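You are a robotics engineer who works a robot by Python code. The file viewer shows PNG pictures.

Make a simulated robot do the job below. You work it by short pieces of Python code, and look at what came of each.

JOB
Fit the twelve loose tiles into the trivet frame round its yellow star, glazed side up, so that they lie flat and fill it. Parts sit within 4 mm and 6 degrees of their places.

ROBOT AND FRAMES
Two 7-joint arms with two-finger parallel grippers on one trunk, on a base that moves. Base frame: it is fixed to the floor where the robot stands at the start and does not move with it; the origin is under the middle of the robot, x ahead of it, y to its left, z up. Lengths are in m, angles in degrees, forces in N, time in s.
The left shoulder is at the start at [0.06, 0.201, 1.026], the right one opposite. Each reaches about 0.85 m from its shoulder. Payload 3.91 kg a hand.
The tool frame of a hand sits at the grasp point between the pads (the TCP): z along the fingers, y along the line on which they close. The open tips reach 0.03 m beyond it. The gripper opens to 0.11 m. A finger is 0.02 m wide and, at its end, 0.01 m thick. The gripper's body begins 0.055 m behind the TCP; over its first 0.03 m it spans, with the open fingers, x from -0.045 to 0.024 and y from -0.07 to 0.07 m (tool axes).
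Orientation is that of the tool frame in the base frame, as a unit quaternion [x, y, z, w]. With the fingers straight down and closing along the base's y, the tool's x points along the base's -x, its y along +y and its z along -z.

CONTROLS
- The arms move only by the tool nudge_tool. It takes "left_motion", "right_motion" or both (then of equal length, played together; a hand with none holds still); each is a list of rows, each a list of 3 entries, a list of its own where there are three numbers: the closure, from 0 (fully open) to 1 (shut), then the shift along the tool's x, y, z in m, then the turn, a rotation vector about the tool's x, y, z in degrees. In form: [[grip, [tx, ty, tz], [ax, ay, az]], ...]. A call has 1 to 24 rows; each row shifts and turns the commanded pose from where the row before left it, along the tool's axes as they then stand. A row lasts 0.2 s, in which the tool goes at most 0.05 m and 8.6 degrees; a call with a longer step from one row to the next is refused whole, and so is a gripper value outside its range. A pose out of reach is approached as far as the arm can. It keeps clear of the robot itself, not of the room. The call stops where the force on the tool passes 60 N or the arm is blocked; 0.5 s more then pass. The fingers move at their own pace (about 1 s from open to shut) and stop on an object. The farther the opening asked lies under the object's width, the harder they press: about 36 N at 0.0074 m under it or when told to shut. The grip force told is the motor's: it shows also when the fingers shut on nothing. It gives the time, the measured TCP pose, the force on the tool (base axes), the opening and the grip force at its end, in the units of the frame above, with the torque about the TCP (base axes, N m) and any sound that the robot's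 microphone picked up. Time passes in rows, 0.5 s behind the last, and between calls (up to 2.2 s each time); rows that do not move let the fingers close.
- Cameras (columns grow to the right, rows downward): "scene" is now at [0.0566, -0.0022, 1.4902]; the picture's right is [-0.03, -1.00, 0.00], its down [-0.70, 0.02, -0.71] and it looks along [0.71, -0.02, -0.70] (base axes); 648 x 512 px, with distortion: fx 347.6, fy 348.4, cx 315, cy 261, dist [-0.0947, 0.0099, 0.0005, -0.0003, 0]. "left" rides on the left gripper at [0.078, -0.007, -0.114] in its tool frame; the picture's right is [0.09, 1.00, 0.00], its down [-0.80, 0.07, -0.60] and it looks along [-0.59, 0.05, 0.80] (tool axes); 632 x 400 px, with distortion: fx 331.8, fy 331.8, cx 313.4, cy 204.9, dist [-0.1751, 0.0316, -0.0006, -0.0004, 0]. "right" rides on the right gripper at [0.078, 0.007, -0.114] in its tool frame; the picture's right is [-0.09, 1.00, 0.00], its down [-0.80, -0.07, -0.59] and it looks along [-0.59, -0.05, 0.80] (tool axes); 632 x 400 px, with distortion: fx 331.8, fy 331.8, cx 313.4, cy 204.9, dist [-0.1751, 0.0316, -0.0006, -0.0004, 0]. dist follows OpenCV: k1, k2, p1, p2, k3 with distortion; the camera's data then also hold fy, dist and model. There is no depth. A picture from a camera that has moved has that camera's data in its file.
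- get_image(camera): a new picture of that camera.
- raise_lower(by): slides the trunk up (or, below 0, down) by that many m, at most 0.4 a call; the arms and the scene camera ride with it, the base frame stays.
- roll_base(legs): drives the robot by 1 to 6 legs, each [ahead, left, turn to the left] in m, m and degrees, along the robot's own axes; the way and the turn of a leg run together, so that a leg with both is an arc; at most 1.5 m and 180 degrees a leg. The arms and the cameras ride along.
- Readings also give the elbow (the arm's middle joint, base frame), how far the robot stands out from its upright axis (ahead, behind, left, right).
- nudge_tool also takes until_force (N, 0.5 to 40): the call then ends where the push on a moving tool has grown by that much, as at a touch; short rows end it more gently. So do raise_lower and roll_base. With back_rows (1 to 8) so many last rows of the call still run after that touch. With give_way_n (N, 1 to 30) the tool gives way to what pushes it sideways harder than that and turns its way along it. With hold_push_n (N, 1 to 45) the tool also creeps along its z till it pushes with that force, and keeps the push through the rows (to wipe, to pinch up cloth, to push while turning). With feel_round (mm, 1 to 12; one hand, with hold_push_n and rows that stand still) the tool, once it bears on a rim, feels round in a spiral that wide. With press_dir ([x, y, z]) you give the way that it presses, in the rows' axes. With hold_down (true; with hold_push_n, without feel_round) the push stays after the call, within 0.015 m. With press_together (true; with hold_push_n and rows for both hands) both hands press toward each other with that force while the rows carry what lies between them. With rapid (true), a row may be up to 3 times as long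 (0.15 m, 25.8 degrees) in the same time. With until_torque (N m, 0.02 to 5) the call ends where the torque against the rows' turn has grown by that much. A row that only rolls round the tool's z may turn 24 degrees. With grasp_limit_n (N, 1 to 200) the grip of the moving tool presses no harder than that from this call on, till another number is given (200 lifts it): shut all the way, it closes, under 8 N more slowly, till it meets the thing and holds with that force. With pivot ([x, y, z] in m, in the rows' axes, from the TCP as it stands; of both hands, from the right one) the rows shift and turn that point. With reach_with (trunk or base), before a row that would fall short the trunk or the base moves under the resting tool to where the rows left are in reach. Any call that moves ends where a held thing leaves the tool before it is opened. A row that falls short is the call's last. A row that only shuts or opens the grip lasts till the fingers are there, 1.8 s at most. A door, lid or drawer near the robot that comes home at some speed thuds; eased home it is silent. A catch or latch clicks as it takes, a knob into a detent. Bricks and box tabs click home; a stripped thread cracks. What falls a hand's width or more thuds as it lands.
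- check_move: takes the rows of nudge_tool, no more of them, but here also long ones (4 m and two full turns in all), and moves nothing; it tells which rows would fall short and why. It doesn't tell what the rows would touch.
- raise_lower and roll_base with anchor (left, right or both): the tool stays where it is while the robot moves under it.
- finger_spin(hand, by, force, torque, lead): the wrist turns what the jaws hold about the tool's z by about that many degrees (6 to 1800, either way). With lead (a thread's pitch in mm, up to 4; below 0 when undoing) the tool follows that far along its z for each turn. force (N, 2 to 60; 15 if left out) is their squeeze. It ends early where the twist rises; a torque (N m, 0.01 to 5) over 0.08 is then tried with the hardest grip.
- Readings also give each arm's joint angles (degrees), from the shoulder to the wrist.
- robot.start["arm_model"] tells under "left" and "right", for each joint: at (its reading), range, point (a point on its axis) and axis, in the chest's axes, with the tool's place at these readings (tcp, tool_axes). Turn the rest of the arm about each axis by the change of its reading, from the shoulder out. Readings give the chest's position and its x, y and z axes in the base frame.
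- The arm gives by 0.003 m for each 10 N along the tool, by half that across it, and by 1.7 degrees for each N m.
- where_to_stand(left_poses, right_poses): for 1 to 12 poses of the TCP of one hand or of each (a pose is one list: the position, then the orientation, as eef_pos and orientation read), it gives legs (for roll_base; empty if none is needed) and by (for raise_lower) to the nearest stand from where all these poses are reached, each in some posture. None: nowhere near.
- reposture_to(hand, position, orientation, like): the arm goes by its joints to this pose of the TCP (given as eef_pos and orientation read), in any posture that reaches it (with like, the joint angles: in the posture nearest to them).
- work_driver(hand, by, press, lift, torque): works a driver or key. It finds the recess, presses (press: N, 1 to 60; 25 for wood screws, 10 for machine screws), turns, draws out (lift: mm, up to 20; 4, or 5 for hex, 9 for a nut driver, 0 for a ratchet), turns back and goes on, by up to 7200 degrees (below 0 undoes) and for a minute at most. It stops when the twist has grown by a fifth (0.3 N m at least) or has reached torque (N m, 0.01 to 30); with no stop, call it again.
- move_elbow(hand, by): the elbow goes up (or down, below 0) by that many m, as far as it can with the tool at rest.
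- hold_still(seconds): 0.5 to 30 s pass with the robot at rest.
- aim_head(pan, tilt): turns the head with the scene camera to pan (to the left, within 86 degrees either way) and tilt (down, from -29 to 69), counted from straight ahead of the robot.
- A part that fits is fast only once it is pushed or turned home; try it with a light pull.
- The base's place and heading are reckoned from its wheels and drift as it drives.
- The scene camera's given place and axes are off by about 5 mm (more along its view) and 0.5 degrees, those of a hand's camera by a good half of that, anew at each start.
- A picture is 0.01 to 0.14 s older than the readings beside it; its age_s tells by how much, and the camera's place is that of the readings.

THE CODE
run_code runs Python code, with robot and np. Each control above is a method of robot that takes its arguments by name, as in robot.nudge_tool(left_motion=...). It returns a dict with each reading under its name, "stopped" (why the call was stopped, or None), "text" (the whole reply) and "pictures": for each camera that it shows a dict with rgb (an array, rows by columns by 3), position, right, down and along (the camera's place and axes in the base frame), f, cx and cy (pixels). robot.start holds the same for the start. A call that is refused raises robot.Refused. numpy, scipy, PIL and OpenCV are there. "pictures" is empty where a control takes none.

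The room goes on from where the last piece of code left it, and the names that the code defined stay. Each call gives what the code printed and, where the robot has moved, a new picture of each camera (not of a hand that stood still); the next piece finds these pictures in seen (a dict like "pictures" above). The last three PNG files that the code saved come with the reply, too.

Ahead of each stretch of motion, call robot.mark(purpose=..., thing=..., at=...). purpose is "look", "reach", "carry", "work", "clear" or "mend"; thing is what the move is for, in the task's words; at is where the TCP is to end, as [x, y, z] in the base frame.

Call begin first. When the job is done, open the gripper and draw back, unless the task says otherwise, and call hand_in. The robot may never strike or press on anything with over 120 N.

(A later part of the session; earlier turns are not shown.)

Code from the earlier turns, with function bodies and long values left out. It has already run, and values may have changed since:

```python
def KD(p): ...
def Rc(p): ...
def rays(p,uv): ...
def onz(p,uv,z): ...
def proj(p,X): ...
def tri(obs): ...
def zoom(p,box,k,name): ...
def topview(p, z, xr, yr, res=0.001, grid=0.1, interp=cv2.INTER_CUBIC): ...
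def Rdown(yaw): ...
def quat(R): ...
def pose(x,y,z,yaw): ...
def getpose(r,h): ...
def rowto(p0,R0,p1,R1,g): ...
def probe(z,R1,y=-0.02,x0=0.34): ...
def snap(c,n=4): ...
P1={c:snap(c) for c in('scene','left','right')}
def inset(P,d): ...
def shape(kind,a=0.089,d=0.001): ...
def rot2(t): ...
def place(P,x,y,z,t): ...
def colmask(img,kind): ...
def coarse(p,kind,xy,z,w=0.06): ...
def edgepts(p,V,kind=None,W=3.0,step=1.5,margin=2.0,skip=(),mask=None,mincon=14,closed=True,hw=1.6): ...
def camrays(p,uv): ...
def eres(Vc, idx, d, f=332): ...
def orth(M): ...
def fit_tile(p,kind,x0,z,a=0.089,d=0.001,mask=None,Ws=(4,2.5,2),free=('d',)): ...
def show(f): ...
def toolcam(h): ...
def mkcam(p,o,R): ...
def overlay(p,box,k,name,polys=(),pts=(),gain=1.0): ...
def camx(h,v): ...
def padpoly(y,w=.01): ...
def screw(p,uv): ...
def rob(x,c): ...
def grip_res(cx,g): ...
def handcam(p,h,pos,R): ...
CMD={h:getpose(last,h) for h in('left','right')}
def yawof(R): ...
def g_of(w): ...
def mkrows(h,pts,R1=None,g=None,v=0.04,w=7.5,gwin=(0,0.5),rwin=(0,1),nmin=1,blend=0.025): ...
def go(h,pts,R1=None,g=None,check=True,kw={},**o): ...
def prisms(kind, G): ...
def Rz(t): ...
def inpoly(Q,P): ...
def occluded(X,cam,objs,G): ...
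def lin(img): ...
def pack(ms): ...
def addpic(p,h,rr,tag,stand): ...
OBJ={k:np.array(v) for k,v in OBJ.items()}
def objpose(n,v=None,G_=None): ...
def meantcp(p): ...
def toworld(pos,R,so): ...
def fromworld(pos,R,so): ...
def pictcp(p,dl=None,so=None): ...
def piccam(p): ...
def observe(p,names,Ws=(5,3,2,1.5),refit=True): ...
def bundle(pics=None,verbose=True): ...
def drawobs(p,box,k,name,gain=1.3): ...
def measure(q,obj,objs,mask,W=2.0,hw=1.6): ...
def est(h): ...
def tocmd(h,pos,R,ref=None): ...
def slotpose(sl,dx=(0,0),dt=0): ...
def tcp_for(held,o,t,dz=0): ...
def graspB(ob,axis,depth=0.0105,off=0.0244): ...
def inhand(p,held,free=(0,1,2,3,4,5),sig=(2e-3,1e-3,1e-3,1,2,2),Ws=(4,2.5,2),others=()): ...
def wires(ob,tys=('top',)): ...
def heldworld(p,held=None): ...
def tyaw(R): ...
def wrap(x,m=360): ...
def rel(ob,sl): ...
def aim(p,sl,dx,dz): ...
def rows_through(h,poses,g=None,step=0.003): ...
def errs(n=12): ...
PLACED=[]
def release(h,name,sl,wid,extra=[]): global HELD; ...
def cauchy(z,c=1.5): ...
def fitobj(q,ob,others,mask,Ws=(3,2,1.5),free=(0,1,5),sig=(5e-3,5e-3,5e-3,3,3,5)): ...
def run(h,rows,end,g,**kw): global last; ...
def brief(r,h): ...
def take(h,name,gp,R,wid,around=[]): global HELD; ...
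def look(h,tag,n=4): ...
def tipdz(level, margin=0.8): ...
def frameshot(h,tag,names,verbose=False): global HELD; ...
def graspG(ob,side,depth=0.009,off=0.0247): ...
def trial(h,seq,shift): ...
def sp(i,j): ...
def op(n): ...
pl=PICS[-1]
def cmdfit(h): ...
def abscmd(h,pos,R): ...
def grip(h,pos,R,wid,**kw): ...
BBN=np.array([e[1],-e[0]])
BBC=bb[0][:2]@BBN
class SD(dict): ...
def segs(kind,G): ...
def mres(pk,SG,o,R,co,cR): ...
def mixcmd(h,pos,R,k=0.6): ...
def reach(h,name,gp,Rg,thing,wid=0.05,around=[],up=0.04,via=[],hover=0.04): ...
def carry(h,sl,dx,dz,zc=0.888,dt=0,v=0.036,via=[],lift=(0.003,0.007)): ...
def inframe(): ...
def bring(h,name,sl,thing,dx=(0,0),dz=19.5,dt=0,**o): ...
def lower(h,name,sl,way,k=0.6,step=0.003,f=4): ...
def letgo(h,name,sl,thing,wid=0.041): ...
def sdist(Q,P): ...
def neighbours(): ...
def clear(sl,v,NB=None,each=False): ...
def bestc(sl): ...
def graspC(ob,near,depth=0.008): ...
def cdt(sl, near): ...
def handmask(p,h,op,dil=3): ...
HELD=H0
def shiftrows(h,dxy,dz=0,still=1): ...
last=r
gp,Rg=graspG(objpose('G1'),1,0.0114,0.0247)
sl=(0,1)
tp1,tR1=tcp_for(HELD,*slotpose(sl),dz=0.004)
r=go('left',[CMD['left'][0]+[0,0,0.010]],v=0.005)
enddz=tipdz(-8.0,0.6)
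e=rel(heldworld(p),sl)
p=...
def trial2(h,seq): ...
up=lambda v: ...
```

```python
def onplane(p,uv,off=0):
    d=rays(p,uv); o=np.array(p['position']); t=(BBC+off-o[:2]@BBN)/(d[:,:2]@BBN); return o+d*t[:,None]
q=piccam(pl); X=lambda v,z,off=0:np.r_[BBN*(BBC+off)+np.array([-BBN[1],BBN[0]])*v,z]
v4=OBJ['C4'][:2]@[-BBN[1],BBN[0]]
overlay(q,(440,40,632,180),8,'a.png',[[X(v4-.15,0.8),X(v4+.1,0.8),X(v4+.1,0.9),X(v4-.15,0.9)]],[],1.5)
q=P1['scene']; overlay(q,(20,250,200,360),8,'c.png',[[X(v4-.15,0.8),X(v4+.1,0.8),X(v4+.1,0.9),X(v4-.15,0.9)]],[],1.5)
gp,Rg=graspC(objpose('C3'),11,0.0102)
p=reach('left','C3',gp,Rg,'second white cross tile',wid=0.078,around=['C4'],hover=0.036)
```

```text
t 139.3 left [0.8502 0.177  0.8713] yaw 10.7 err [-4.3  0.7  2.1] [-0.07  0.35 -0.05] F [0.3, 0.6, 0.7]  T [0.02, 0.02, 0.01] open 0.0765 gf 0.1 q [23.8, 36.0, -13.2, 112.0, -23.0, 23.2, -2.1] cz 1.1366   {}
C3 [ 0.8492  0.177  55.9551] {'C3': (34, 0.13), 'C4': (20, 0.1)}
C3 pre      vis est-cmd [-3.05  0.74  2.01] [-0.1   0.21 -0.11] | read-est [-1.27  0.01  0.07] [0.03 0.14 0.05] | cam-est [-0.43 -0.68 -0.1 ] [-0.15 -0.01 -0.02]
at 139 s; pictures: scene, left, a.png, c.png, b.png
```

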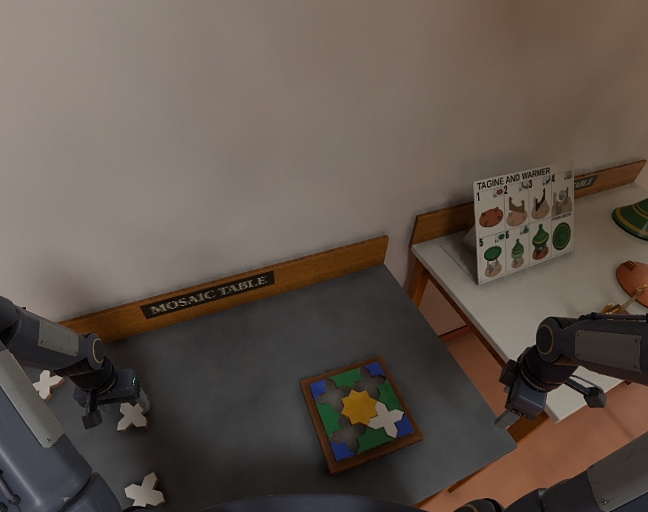

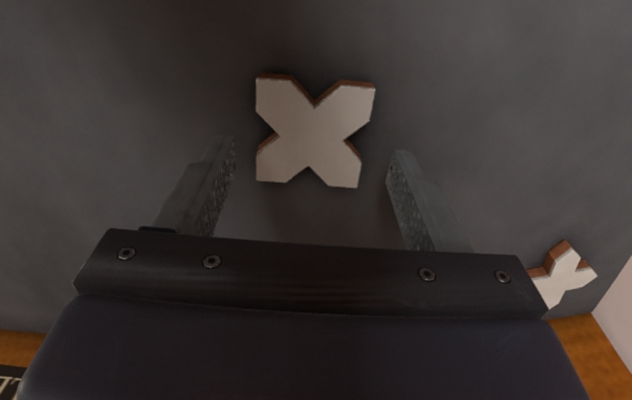

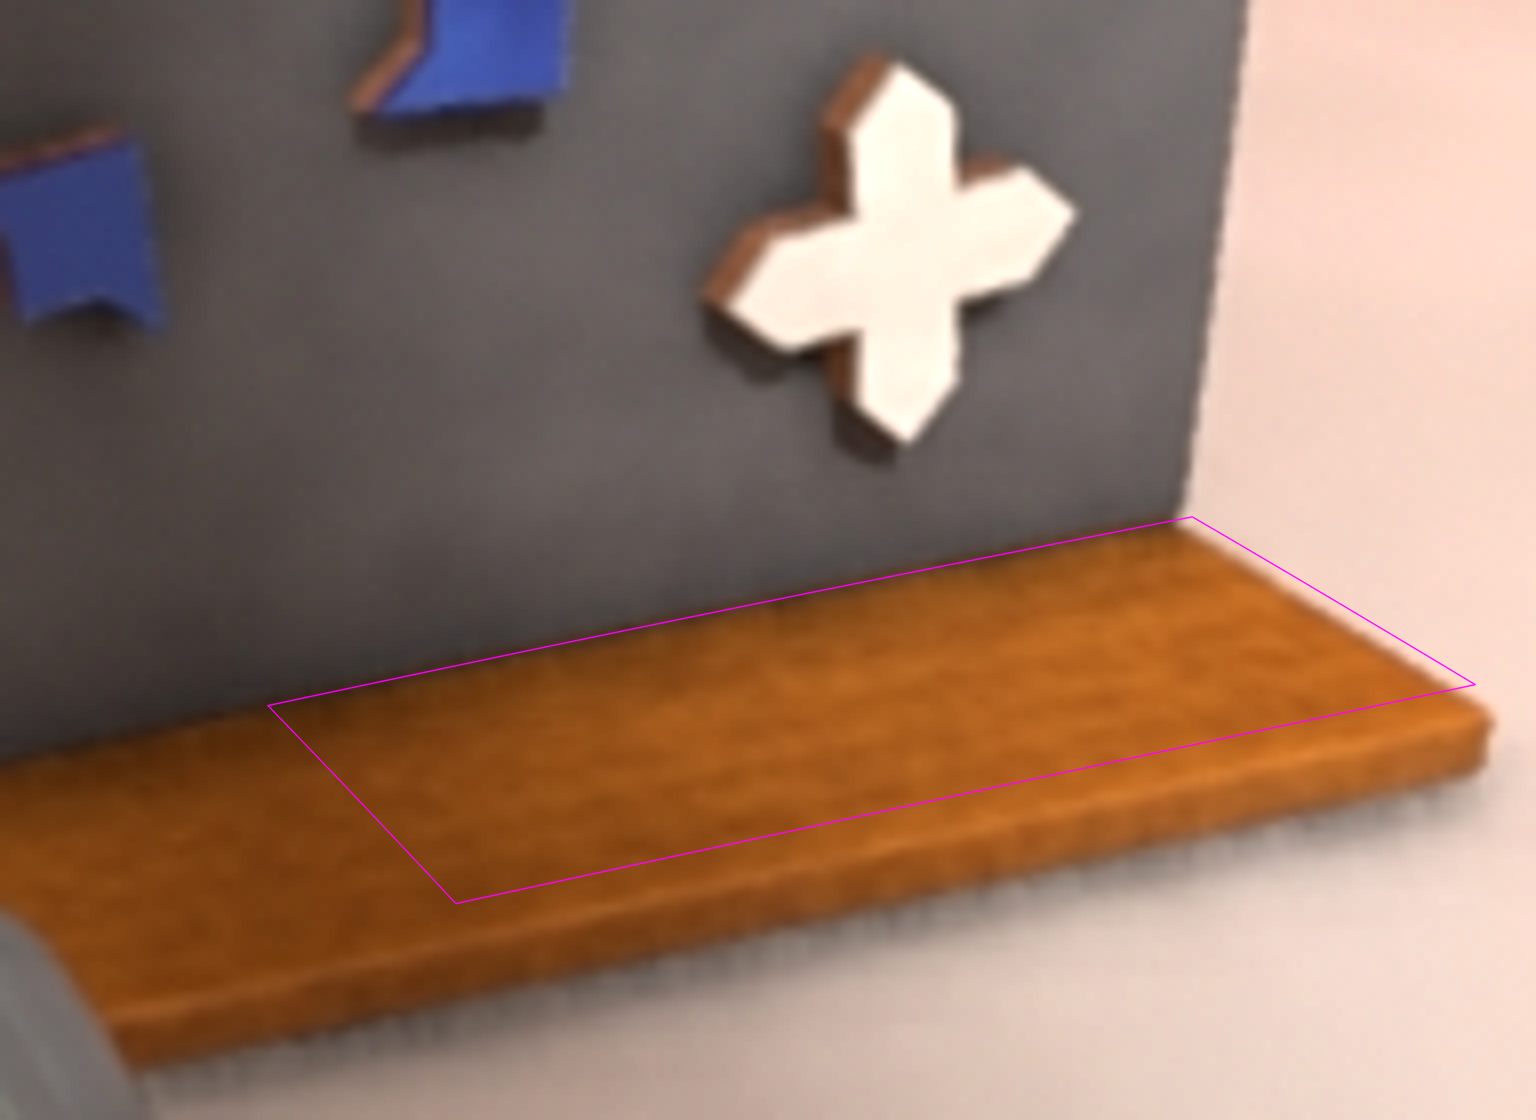

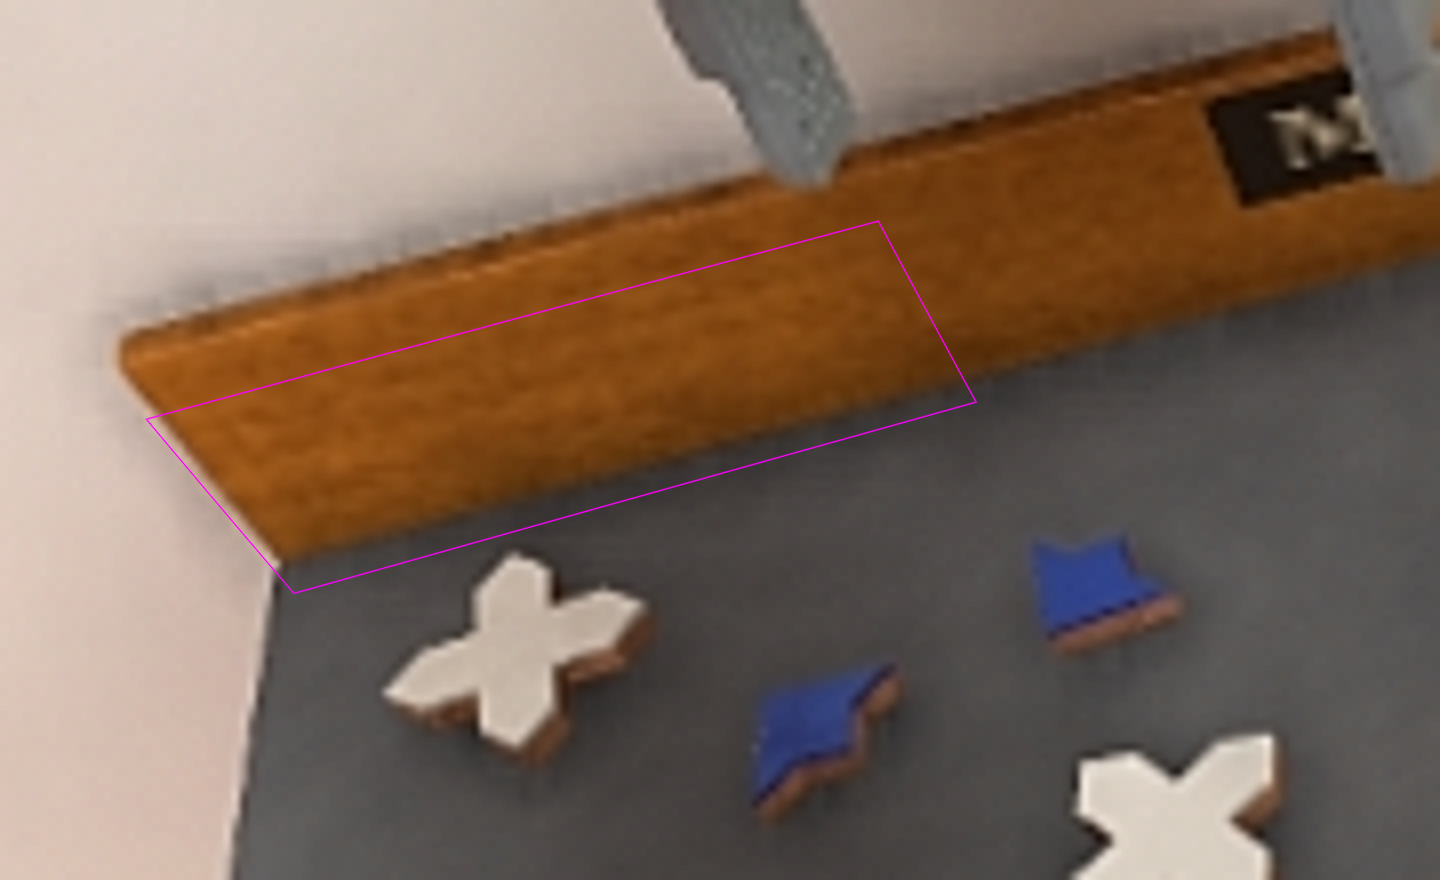

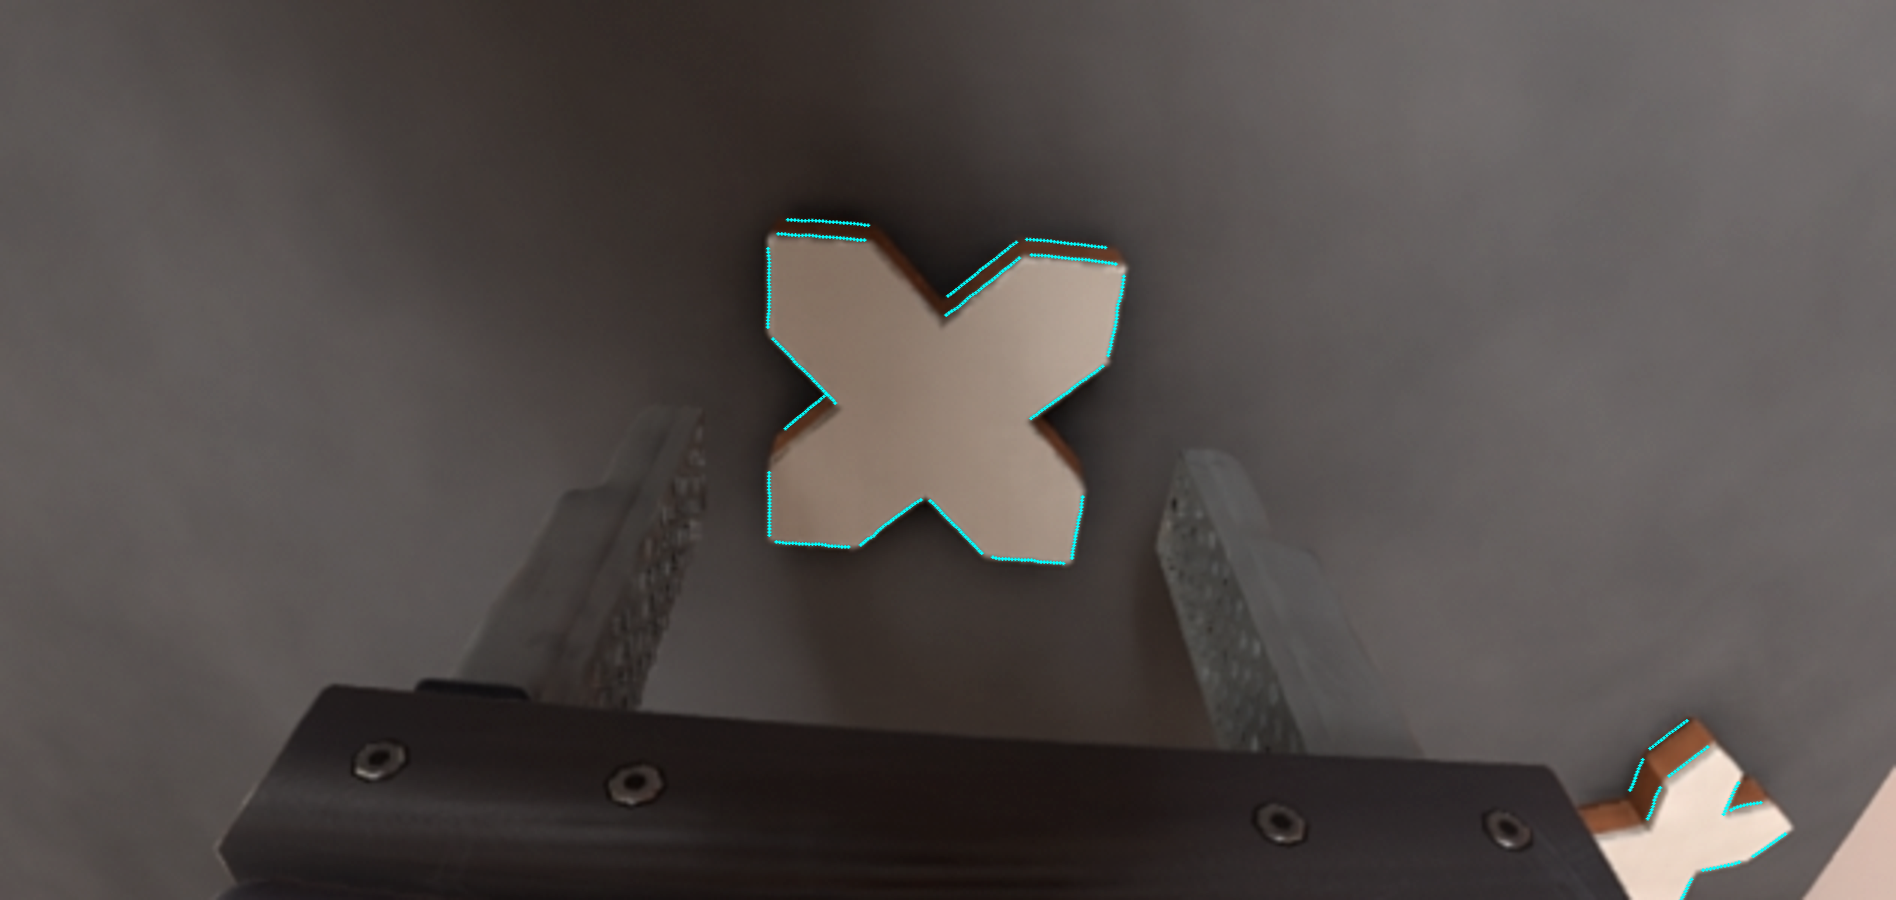

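```python
gp,Rg=graspC(objpose('C3'),11,0.010)
p=take('left','C3',gp,Rg,0.0508,['C4']); H0=HELD
assert 0.054<last['left_opening']<0.056 and HELD[1][2]<0.0213
sl=(.5,-.5); dt=cdt(sl,-27); c,m=bestc(sl)
tp1,tR1=tcp_for(HELD,*slotpose(sl,dt=dt),dz=0.011)
robot.mark(purpose='carry',thing='second white cross tile',at=tp1.tolist())
p=bring('left','C3',sl,'second white cross tile',dx=c,dz=19,dt=dt,v=0.043)
e=rel(heldworld(p),sl); print(bestc(sl),clear(sl,e[[0,1,3]],each=True))
```

```text
t 140.8 left [0.8525 0.176  0.8358] yaw 10.6 err [-2.6  0.3  2.5] [-0.28 -0.07 -0.25] F [-1.0, 0.5, -0.7] [0.03, 0.04, -0.14] T [0.03, -0.01, -0.01] open 0.055 gf 17.3 q [24.7, 42.1, -13.9, 110.6, -23.3, 17.9, -1.4] cz 1.1366   {}
pred [ 0.7753  0.6948 20.512 ]
in hand [-0.05 -0.12 20.34] up [-0.37 -0.36] yaw 134.90 rms 0.21 n 38 sd [0.0001 0.     0.0001 0.1595 0.1295 0.0713]
C3 pre      vis est-cmd [-3.04  0.73  2.02] [-0.1   0.21 -0.11] | read-est [-1.28  0.01  0.07] [0.03 0.14 0.06] | cam-est [-0.45 -0.68 -0.1 ] [-0.15 -0.01 -0.02]
C3 held     vis est-cmd [-1.97 -0.22  2.5 ] [-0.25 -0.14 -0.23] | read-est [-0.61  0.5  -0.04] [-0.03  0.07 -0.02] | cam-est [ 0.83 -0.62  0.1 ] [ 0.04 -0.05 -0.04]
t 145.7 left [ 0.9187 -0.3694  0.8639] yaw -27.3 err [-0.4 -0.6 -0.3] [-0.23 -0.05  0.52] F [0.3, 0.0, -0.7]  T [-0.01, 0.06, 0.01] open 0.0548 gf 17.2 q [-39.7, 74.3, -1.0, 76.0, -20.9, 44.5, 29.4] cz 1.1358   {}
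C3 hover dl [-0.76  0.51  0.57  0.06  0.02 -0.06] {'F': (28, 0.16), 'B1@': (4, 0.1), 'B2@': (4, 0.07), 'G3@': (7, 1.59), 'G2@': (19, 0.23), 'C2@': (10, 0.12), 'B4@': (20, 0.25)}
in hand [-0.14 -0.09 20.49] up [-0.36 -0.33] yaw 134.92 rms 0.19 n 38 sd [0.0001 0.     0.0001 0.1331 0.1132 0.0629]
C3 hover    vis est-cmd [-1.09  0.26  0.01] [-0.12  0.04  0.33] | read-est [ 0.66 -0.86 -0.31] [-0.11 -0.09  0.18] | cam-est [ 0.86 -0.16 -0.82] [-0.01  0.06 -0.07]
HOVER [ 1.34 -0.24 16.35  0.3 ]
(array([ 0. , -0.3]), np.float64(1.18)) {'S': 1.89, 'B1@': 0.29, 'G3@': 1.79, 'G2@': 0.45, 'C2@': 3.91, 'rim': 0.14}
at 146 s; pictures: scene, left, a.png
```

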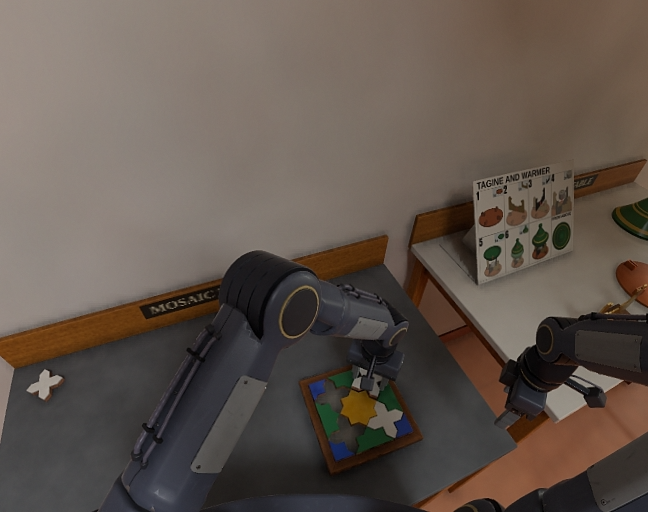

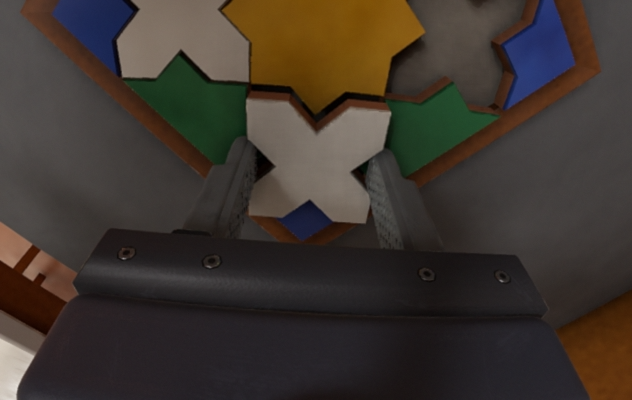

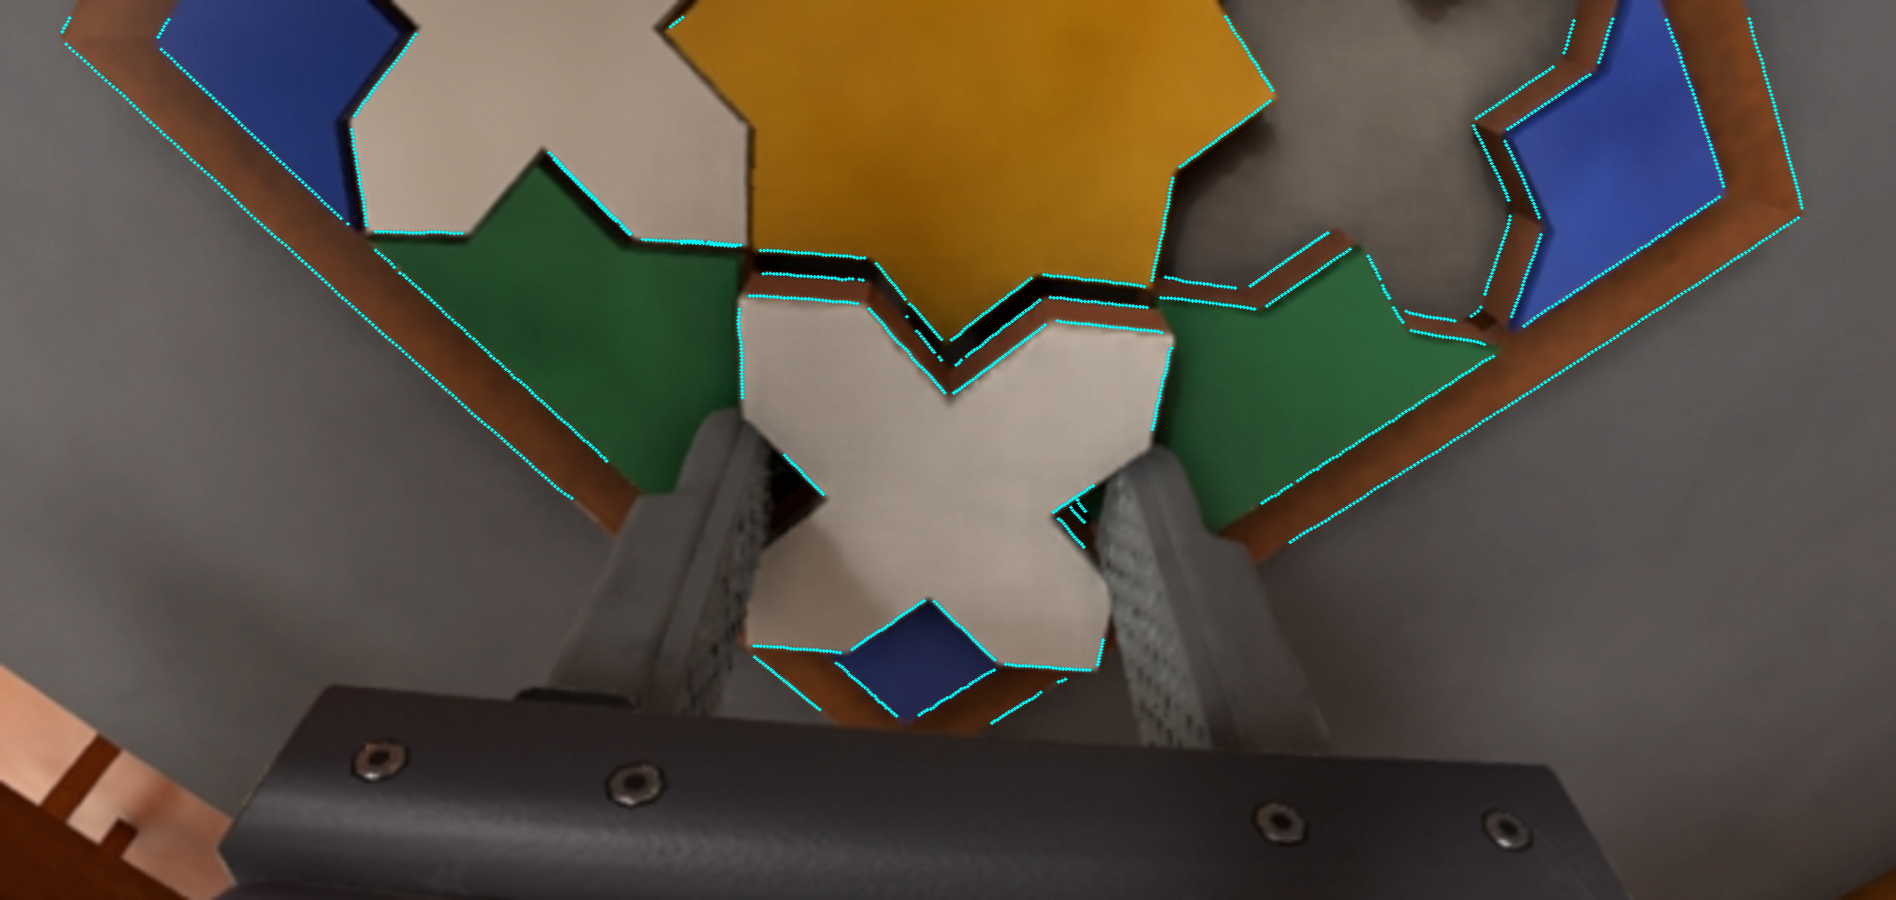

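```python
print(tipdz(0,0.8))
p=lower('left','C3',sl,[((0,-0.3),16.5),((0,-0.3),tipdz(0,0.8))],k=0.8,step=0.002,f=3)
e=rel(heldworld(p),sl); print(e, clear(sl,e[[0,1,3]],each=True))
```

```text
10.311420497128957
t 147.0 left [ 0.9159 -0.3689  0.8581] yaw -27.9 err [-2.1  0.3  0.3] [0.07 0.14 0.18] F [-0.4, 0.6, -0.5]  T [0.05, 0.01, 0.02] open 0.0548 gf 17.0 q [-39.8, 74.8, -1.0, 76.1, -21.1, 43.9, 29.3] cz 1.1358   {}
C3 low dl [ 0.02 -0.28  0.52 -0.02 -0.04 -0.05] {'F': (28, 0.69), 'B1@': (4, 0.12), 'B2@': (6, 1.18), 'G3@': (7, 1.47), 'G2@': (17, 0.25), 'C2@': (12, 0.1), 'B4@': (20, 0.27)}
in hand [-0.19 -0.09 20.51] up [-0.4  -0.35] yaw 134.90 rms 0.18 n 28 sd [0.0001 0.     0.0001 0.1354 0.1157 0.0651]
C3 low      vis est-cmd [-2.15  0.56  1.3 ] [-0.03  0.13  0.09] | read-est [ 0.01 -0.3  -0.97] [0.09 0.01 0.08] | cam-est [-0.05  0.87 -0.08] [-0.04  0.06  0.01]
LOW [-0.72  0.33 11.19 -0.15] aim ((0, -0.3), np.float64(10.311420497128957))
[-0.72  0.33 11.19 -0.15] {'S': 0.75, 'B1@': 2.23, 'G3@': 1.44, 'G2@': 0.67, 'C2@': 1.65, 'rim': 1.8}
at 147 s; pictures: scene, left, a.png
```

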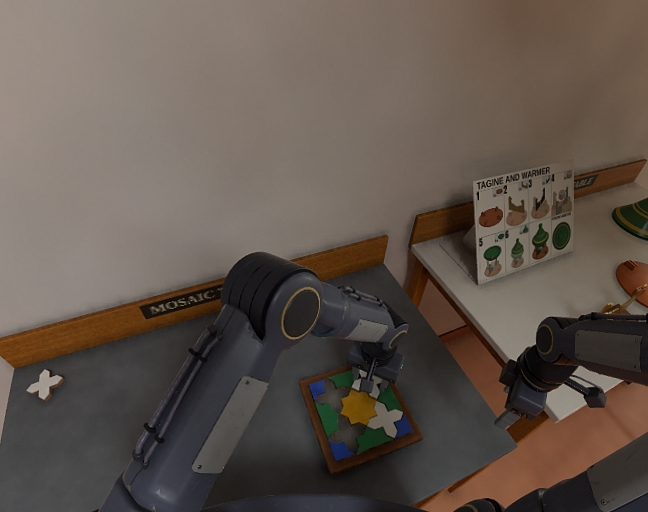

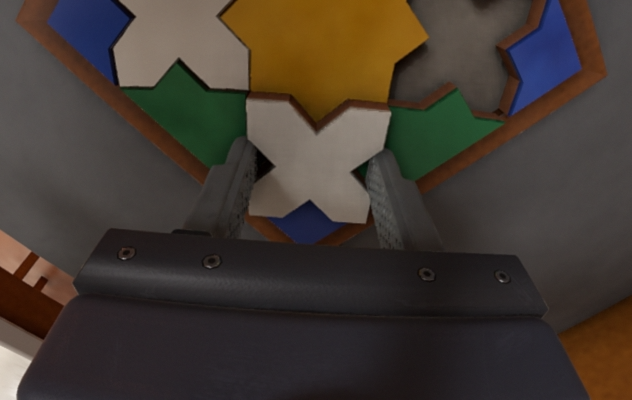

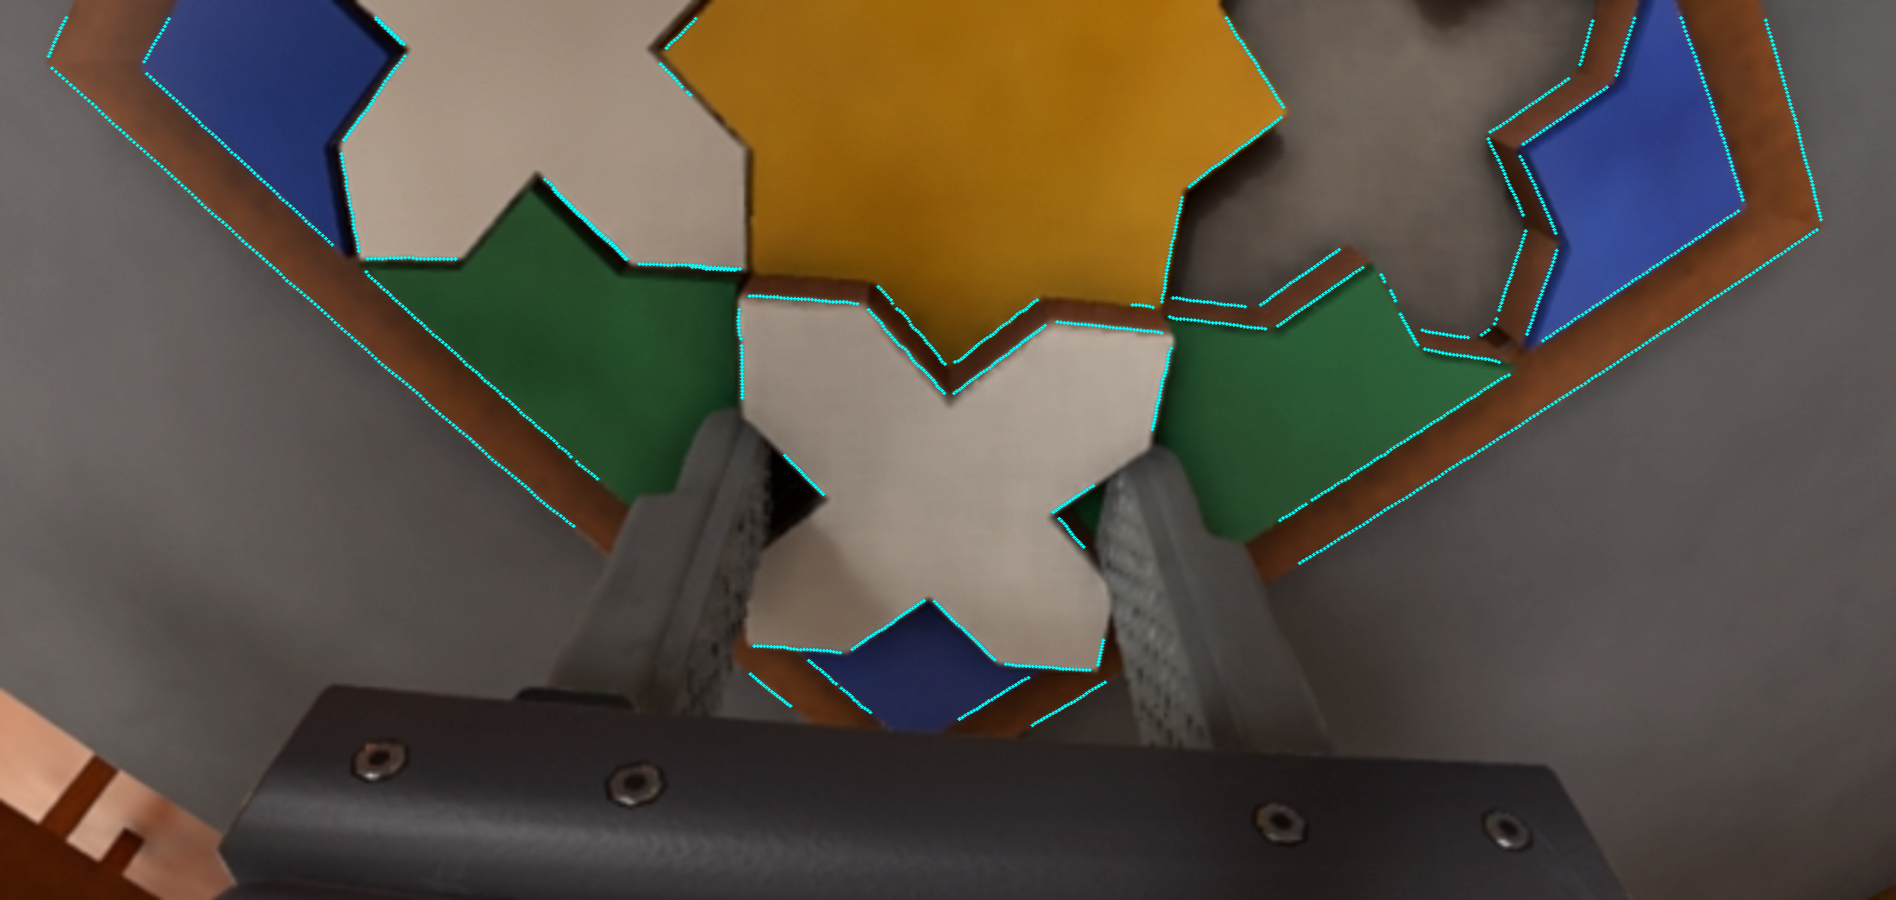

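```python
p=letgo('left','C3',sl,'second white cross tile',0.066)
```

```text
t 147.8 left [ 0.9148 -0.3694  0.8587] yaw -27.9 err [-3.2 -0.2  0.9] [0.07 0.14 0.18] F [-0.2, 1.0, 0.5] [-0.17, 0.21, -0.31] T [0.0, 0.02, 0.01] open 0.0658 gf 0.0 q [-39.9, 74.9, -1.0, 75.9, -21.0, 44.2, 29.3] cz 1.1358   {}
C3 free dl [ 0.16 -0.47  0.57 -0.01  0.04 -0.04] {'F': (24, 1.03), 'B1@': (6, 1.09), 'B2@': (6, 1.14), 'G3@': (9, 1.86), 'G2@': (19, 0.66), 'C2@': (12, 0.07), 'B4@': (20, 0.26), 'C3@': (20, 0.12)}
C3 free     vis est-cmd [-2.45 -0.37  1.5 ] [0.05 0.17 0.1 ] | read-est [-0.79  0.13 -0.58] [ 0.02 -0.03  0.08] | cam-est [ 0.48  0.81 -0.56] [-0.01 -0.05  0.01]
B1@ [ 0.07 -0.62  0.   -0.48] seen
B2@ [ 0.16 -0.62  0.   -0.1 ] seen
G4@ [-0.56  1.4   0.    0.07] 
G3@ [-0.74 -0.56  0.   -0.21] seen
G2@ [ 0.49 -0.66  0.   -0.13] seen
C2@ [-0.05  0.56  0.    0.53] seen
B3@ [-0.27  0.33  0.   -0.12] 
B4@ [-1.13 -0.14  0.   -0.06] seen
G1@ [-1.07  0.39  0.    0.17] 
C3@ [-1.1  -0.34  0.   -0.3 ] seen
free fit [-1.11 -0.32 -0.01 -0.34] tilt [-0.1  0.2] 0.10844400478347957 [0.0001 0.0001 0.0001 0.1897 0.159  0.0751]
at 148 s; pictures: scene, left, a.png
```

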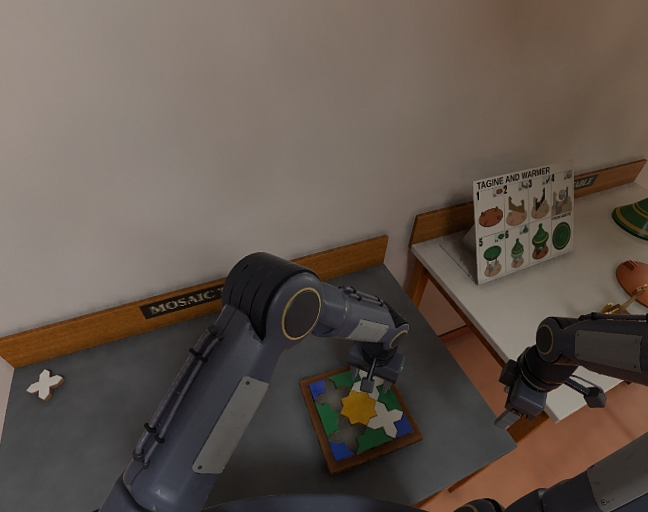

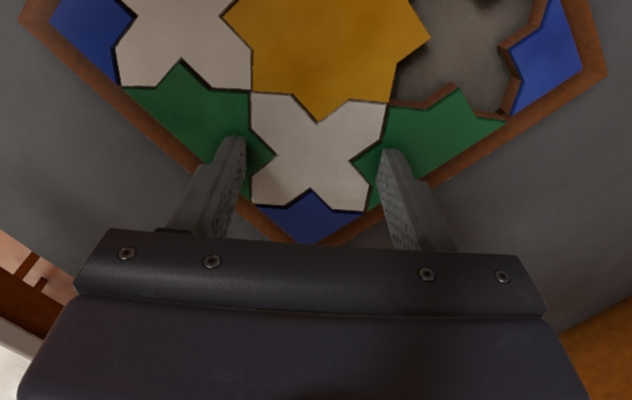

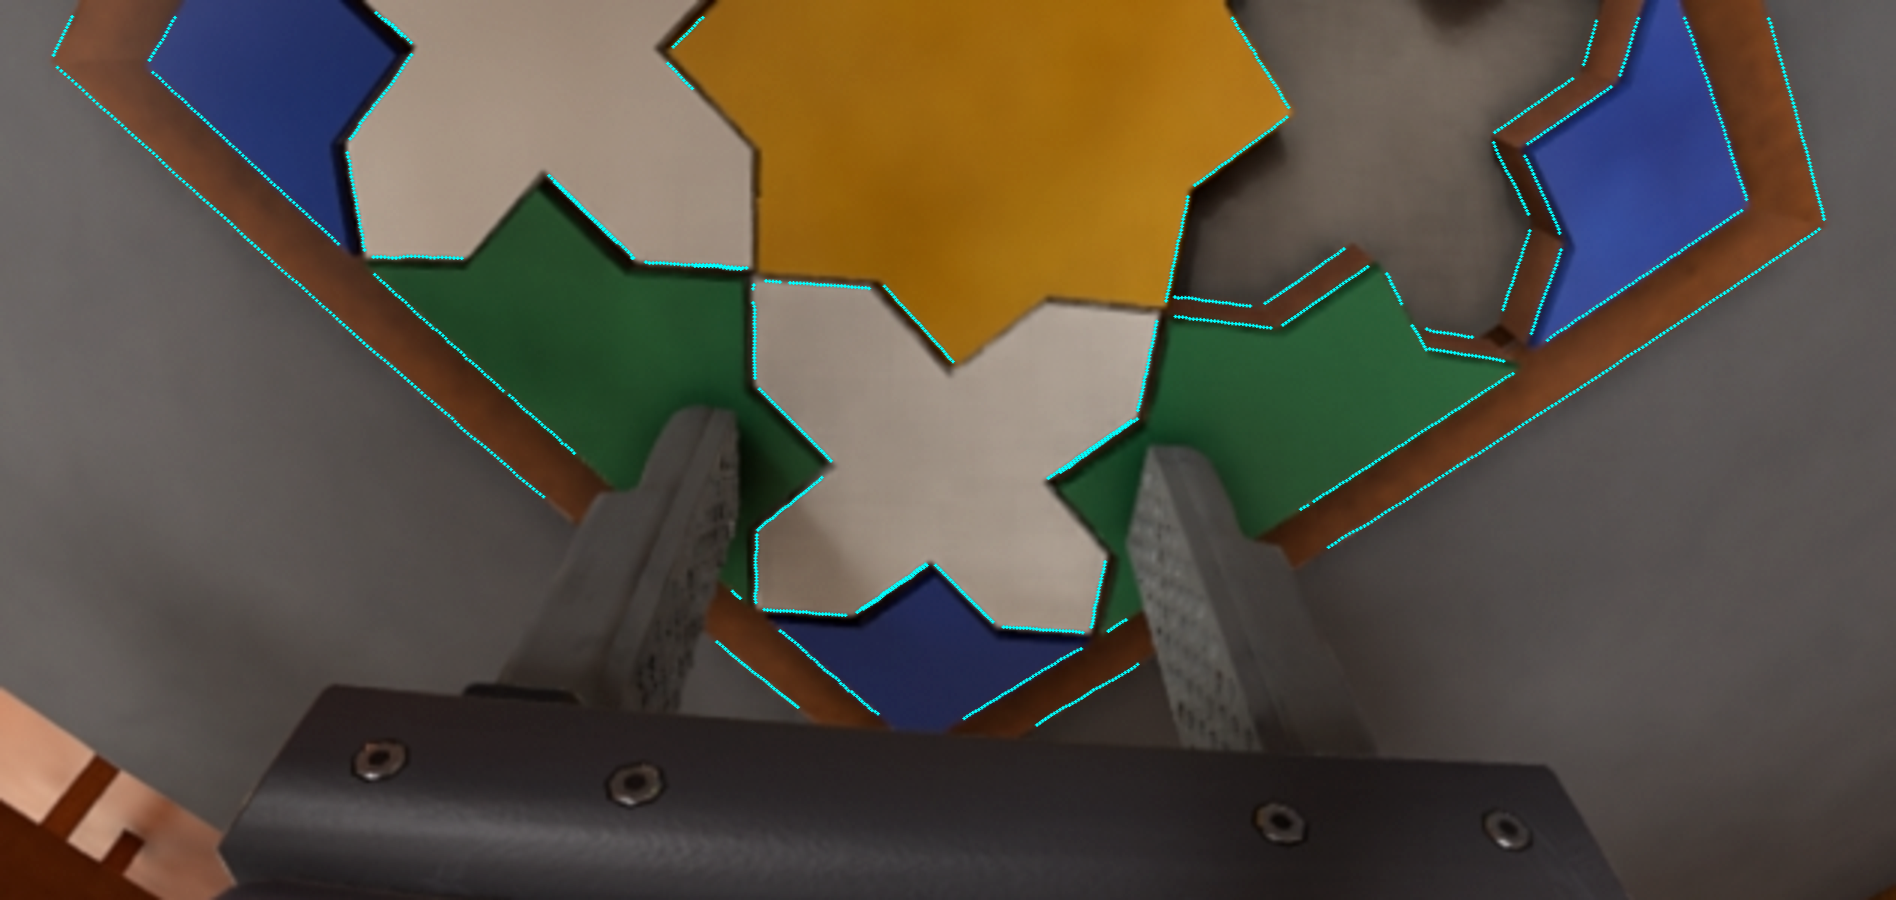

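```python
print(BBN,BBC,np.degrees(np.arctan2(BBN[1],BBN[0])),OBJ['C4'],OBJ['C1'])
gp,Rg=graspC(objpose('C4'),-20,0.010); print(gp,yawof(Rg))
for off in (0,0.008):
    g2=gp-Rg[:,1]*off
    for x,y in ((-.045,.07),(-.045,.04),(-.02,.07),(.024,.07)):
        q=g2+Rg@np.array([x,y,-.055]); print(off,(x,y),round((BBC-q[:2]@BBN[:2])*1e3,1),q[2].round(3))
s=snap('scene')
from PIL import Image
im=Image.fromarray(s['rgb']); im.crop((480,305,630,440)).resize((1200,1080),Image.LANCZOS).save('a.png')
im.crop((310,280,430,410)).resize((1080,1170),Image.LANCZOS).save('b.png')
```

```text
[0.9403 0.3404] 1.0950563495387258 19.903553373355727 [ 0.9186  0.4299 25.3868] [ 0.6871  0.1053 78.2833]
[0.9186 0.4299 0.8353] -19.613192757813408
0 (-0.045, 0.07) 5.8 0.89
0 (-0.045, 0.04) 24.9 0.89
0 (-0.02, 0.07) 25.1 0.89
0 (0.024, 0.07) 59.0 0.89
0.008 (-0.045, 0.07) 10.9 0.89
0.008 (-0.045, 0.04) 29.9 0.89
0.008 (-0.02, 0.07) 30.1 0.89
0.008 (0.024, 0.07) 64.1 0.89
at 148 s; pictures: a.png, b.png
```

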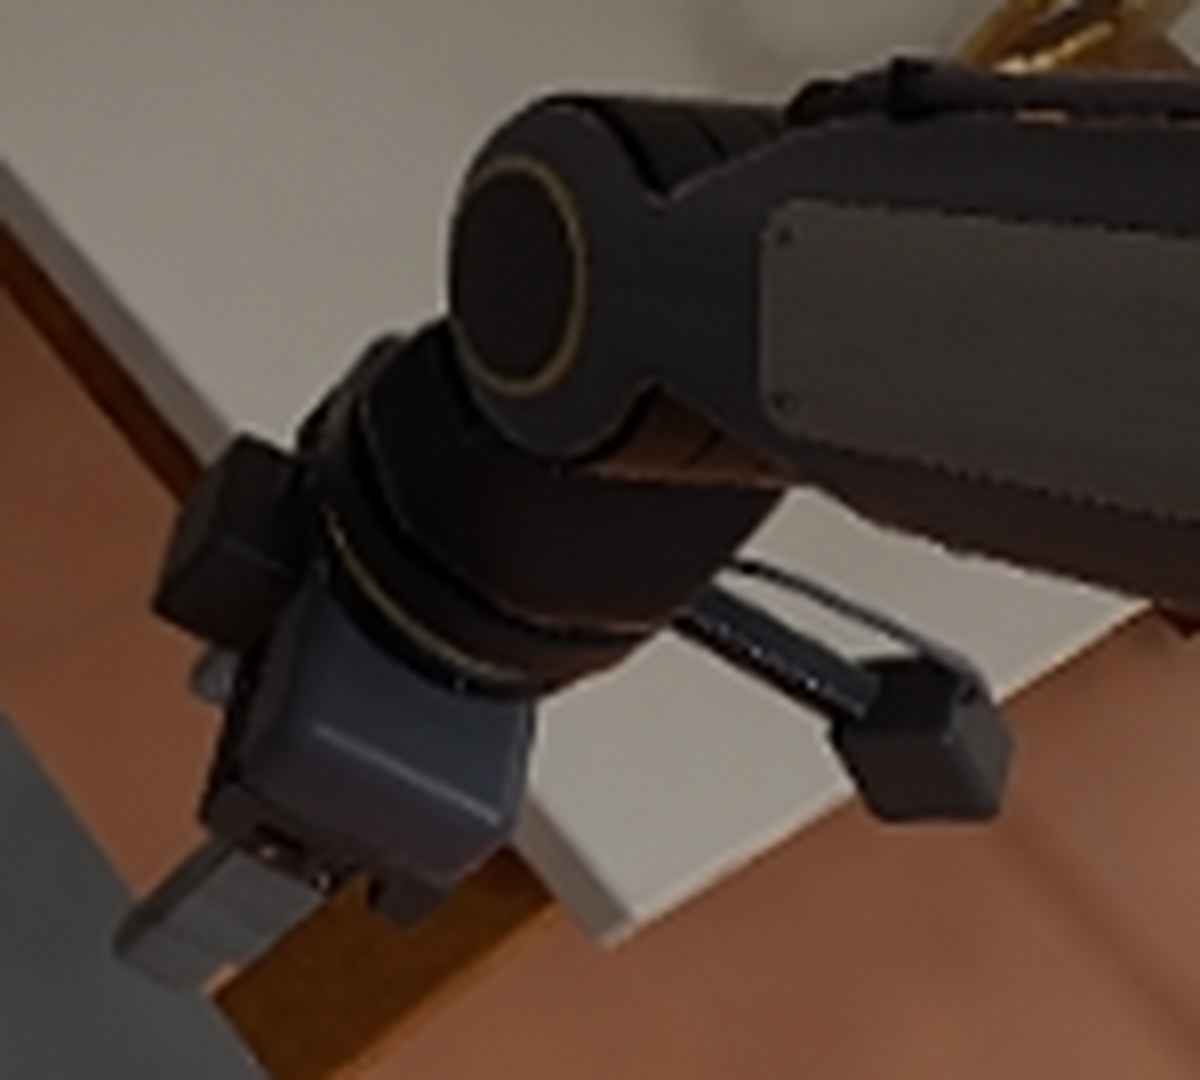

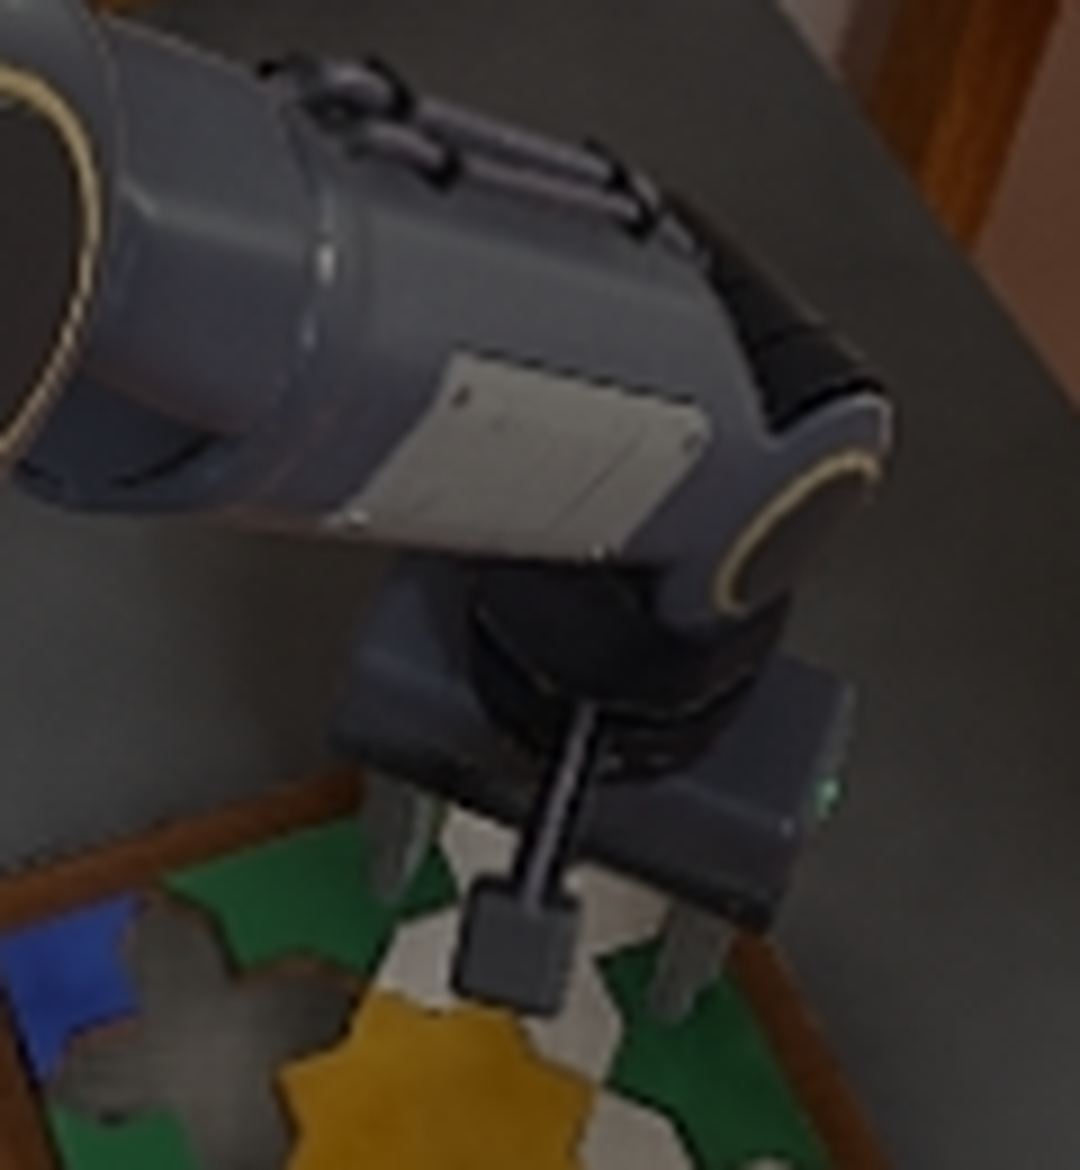

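```python
gp,Rg=graspC(objpose('C4'),-20,0.010)
p=reach('left','C4',gp,Rg,'third white cross tile',wid=0.078,hover=0.038)
```

```text
t 153.6 left [0.9231 0.428  0.8734] yaw -19.7 err [-1.9 -0.5  2. ] [0.12 0.15 0.16] F [0.6, -0.7, 0.1]  T [0.0, 0.0, 0.0] open 0.0791 gf 0.1 q [51.3, 54.9, 2.9, 52.5, -17.9, 58.0, -61.4] cz 1.1349   {'text': "time: 153.6\nleft_eef_pos: [0.9231, 0.428, 0.8734]\nleft_orientation: [0.171, 0.985, 0.001, 0.0]\nleft_wrist_force: [0.6, -0.7, 0.1]\nleft_ft_torque: [0.0, 0.0, 0.0]\nleft_opening: 0.0791\nleft_grasp_force: 0.1\nleft_joint angles: [51.3, 54.9, 2.9, 52.5, -17.9, 58.0, -61.4]\nleft_elbow: [0.7235, 0.2514, 1.2465]\nright_eef_pos: [0.7926, -0.6017, 0.9788]\nright_orientation: [-0.463, 0.886, 0.003, 0.002]\nright_wrist_force: [-0.5, 0.0, -0.4]\nright_ft_torque: [-0.02, 0.0, 0.0]\nright_opening: 0.0659\nright_grasp_force: 0.0\nright_joint angles: [41.0, 12.7, 10.5, 122.5, -31.5, 38.6, -63.1]\nright_elbow: [0.5964, -0.5802, 1.4262]\nleft joints allow a turn about the tool's z of: [120.0, -260.0]\ntrunk travel left (down, up): [-0.579, 0.011]\nrobot x, y, heading: [0.4833, -0.2125, -0.6]\nstands out: [0.486, 0.287, 0.711, 0.469]\nchest position: [0.4864, -0.216, 1.1349]\nchest axes: [[0.9999, -0.0114, -0.0016], [0.0114, 0.9999, -0.0006], [0.0016, 0.0006, 1.0]]\nhead pan, tilt: [-1.6, 44.3]", 'time': 153.6, 'left_eef_pos': [0.9231, 0.428, 0.8734], 'left_orientation': [0.171, 0.985, 0.001, 0.0], 'left_wrist_force': [0.6, -0.7, 0.1], 'left_ft_torque': [0.0, 0.0, 0.0], 'left_opening': 0.0791, 'left_grasp_force': 0.1, 'left_joint angles': [51.3, 54.9, 2.9, 52.5, -17.9, 58.0, -61.4], 'left_elbow': [0.7235, 0.2514, 1.2465], 'right_eef_pos': [0.7926, -0.6017, 0.9788], 'right_orientation': [-0.463, 0.886, 0.003, 0.002], 'right_wrist_force': [-0.5, 0.0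, -0.4], 'right_ft_torque': [-0.02, 0.0, 0.0], 'right_opening': 0.0659, 'right_grasp_force': 0.0, 'right_joint angles': [41.0, 12.7, 10.5, 122.5, -31.5, 38.6, -63.1], 'right_elbow': [0.5964, -0.5802, 1.4262], 'trunk travel left (down, up)': [-0.579, 0.011], 'robot x, y, heading': [0.4833, -0.2125, -0.6], 'stands out': [0.486, 0.287, 0.711, 0.469], 'chest position': [0.4864, -0.216, 1.1349], 'chest axes': [[0.9999, -0.0114, -0.0016], [0.0114, 0.9999, -0.0006], [0.0016, 0.0006, 1.0]], 'head pan, tilt': [-1.6, 44.3]}
C4 [ 0.9186  0.43   25.4042] {'C4': (34, 0.09)}
C4 pre      vis est-cmd [-1.43 -0.51  0.61] [0.07 0.1  0.12] | read-est [-0.5   0.04  1.37] [0.05 0.05 0.04] | cam-est [-0.09  0.8  -0.78] [-0.05  0.1  -0.01]
at 154 s; pictures: scene, left, b.png
```

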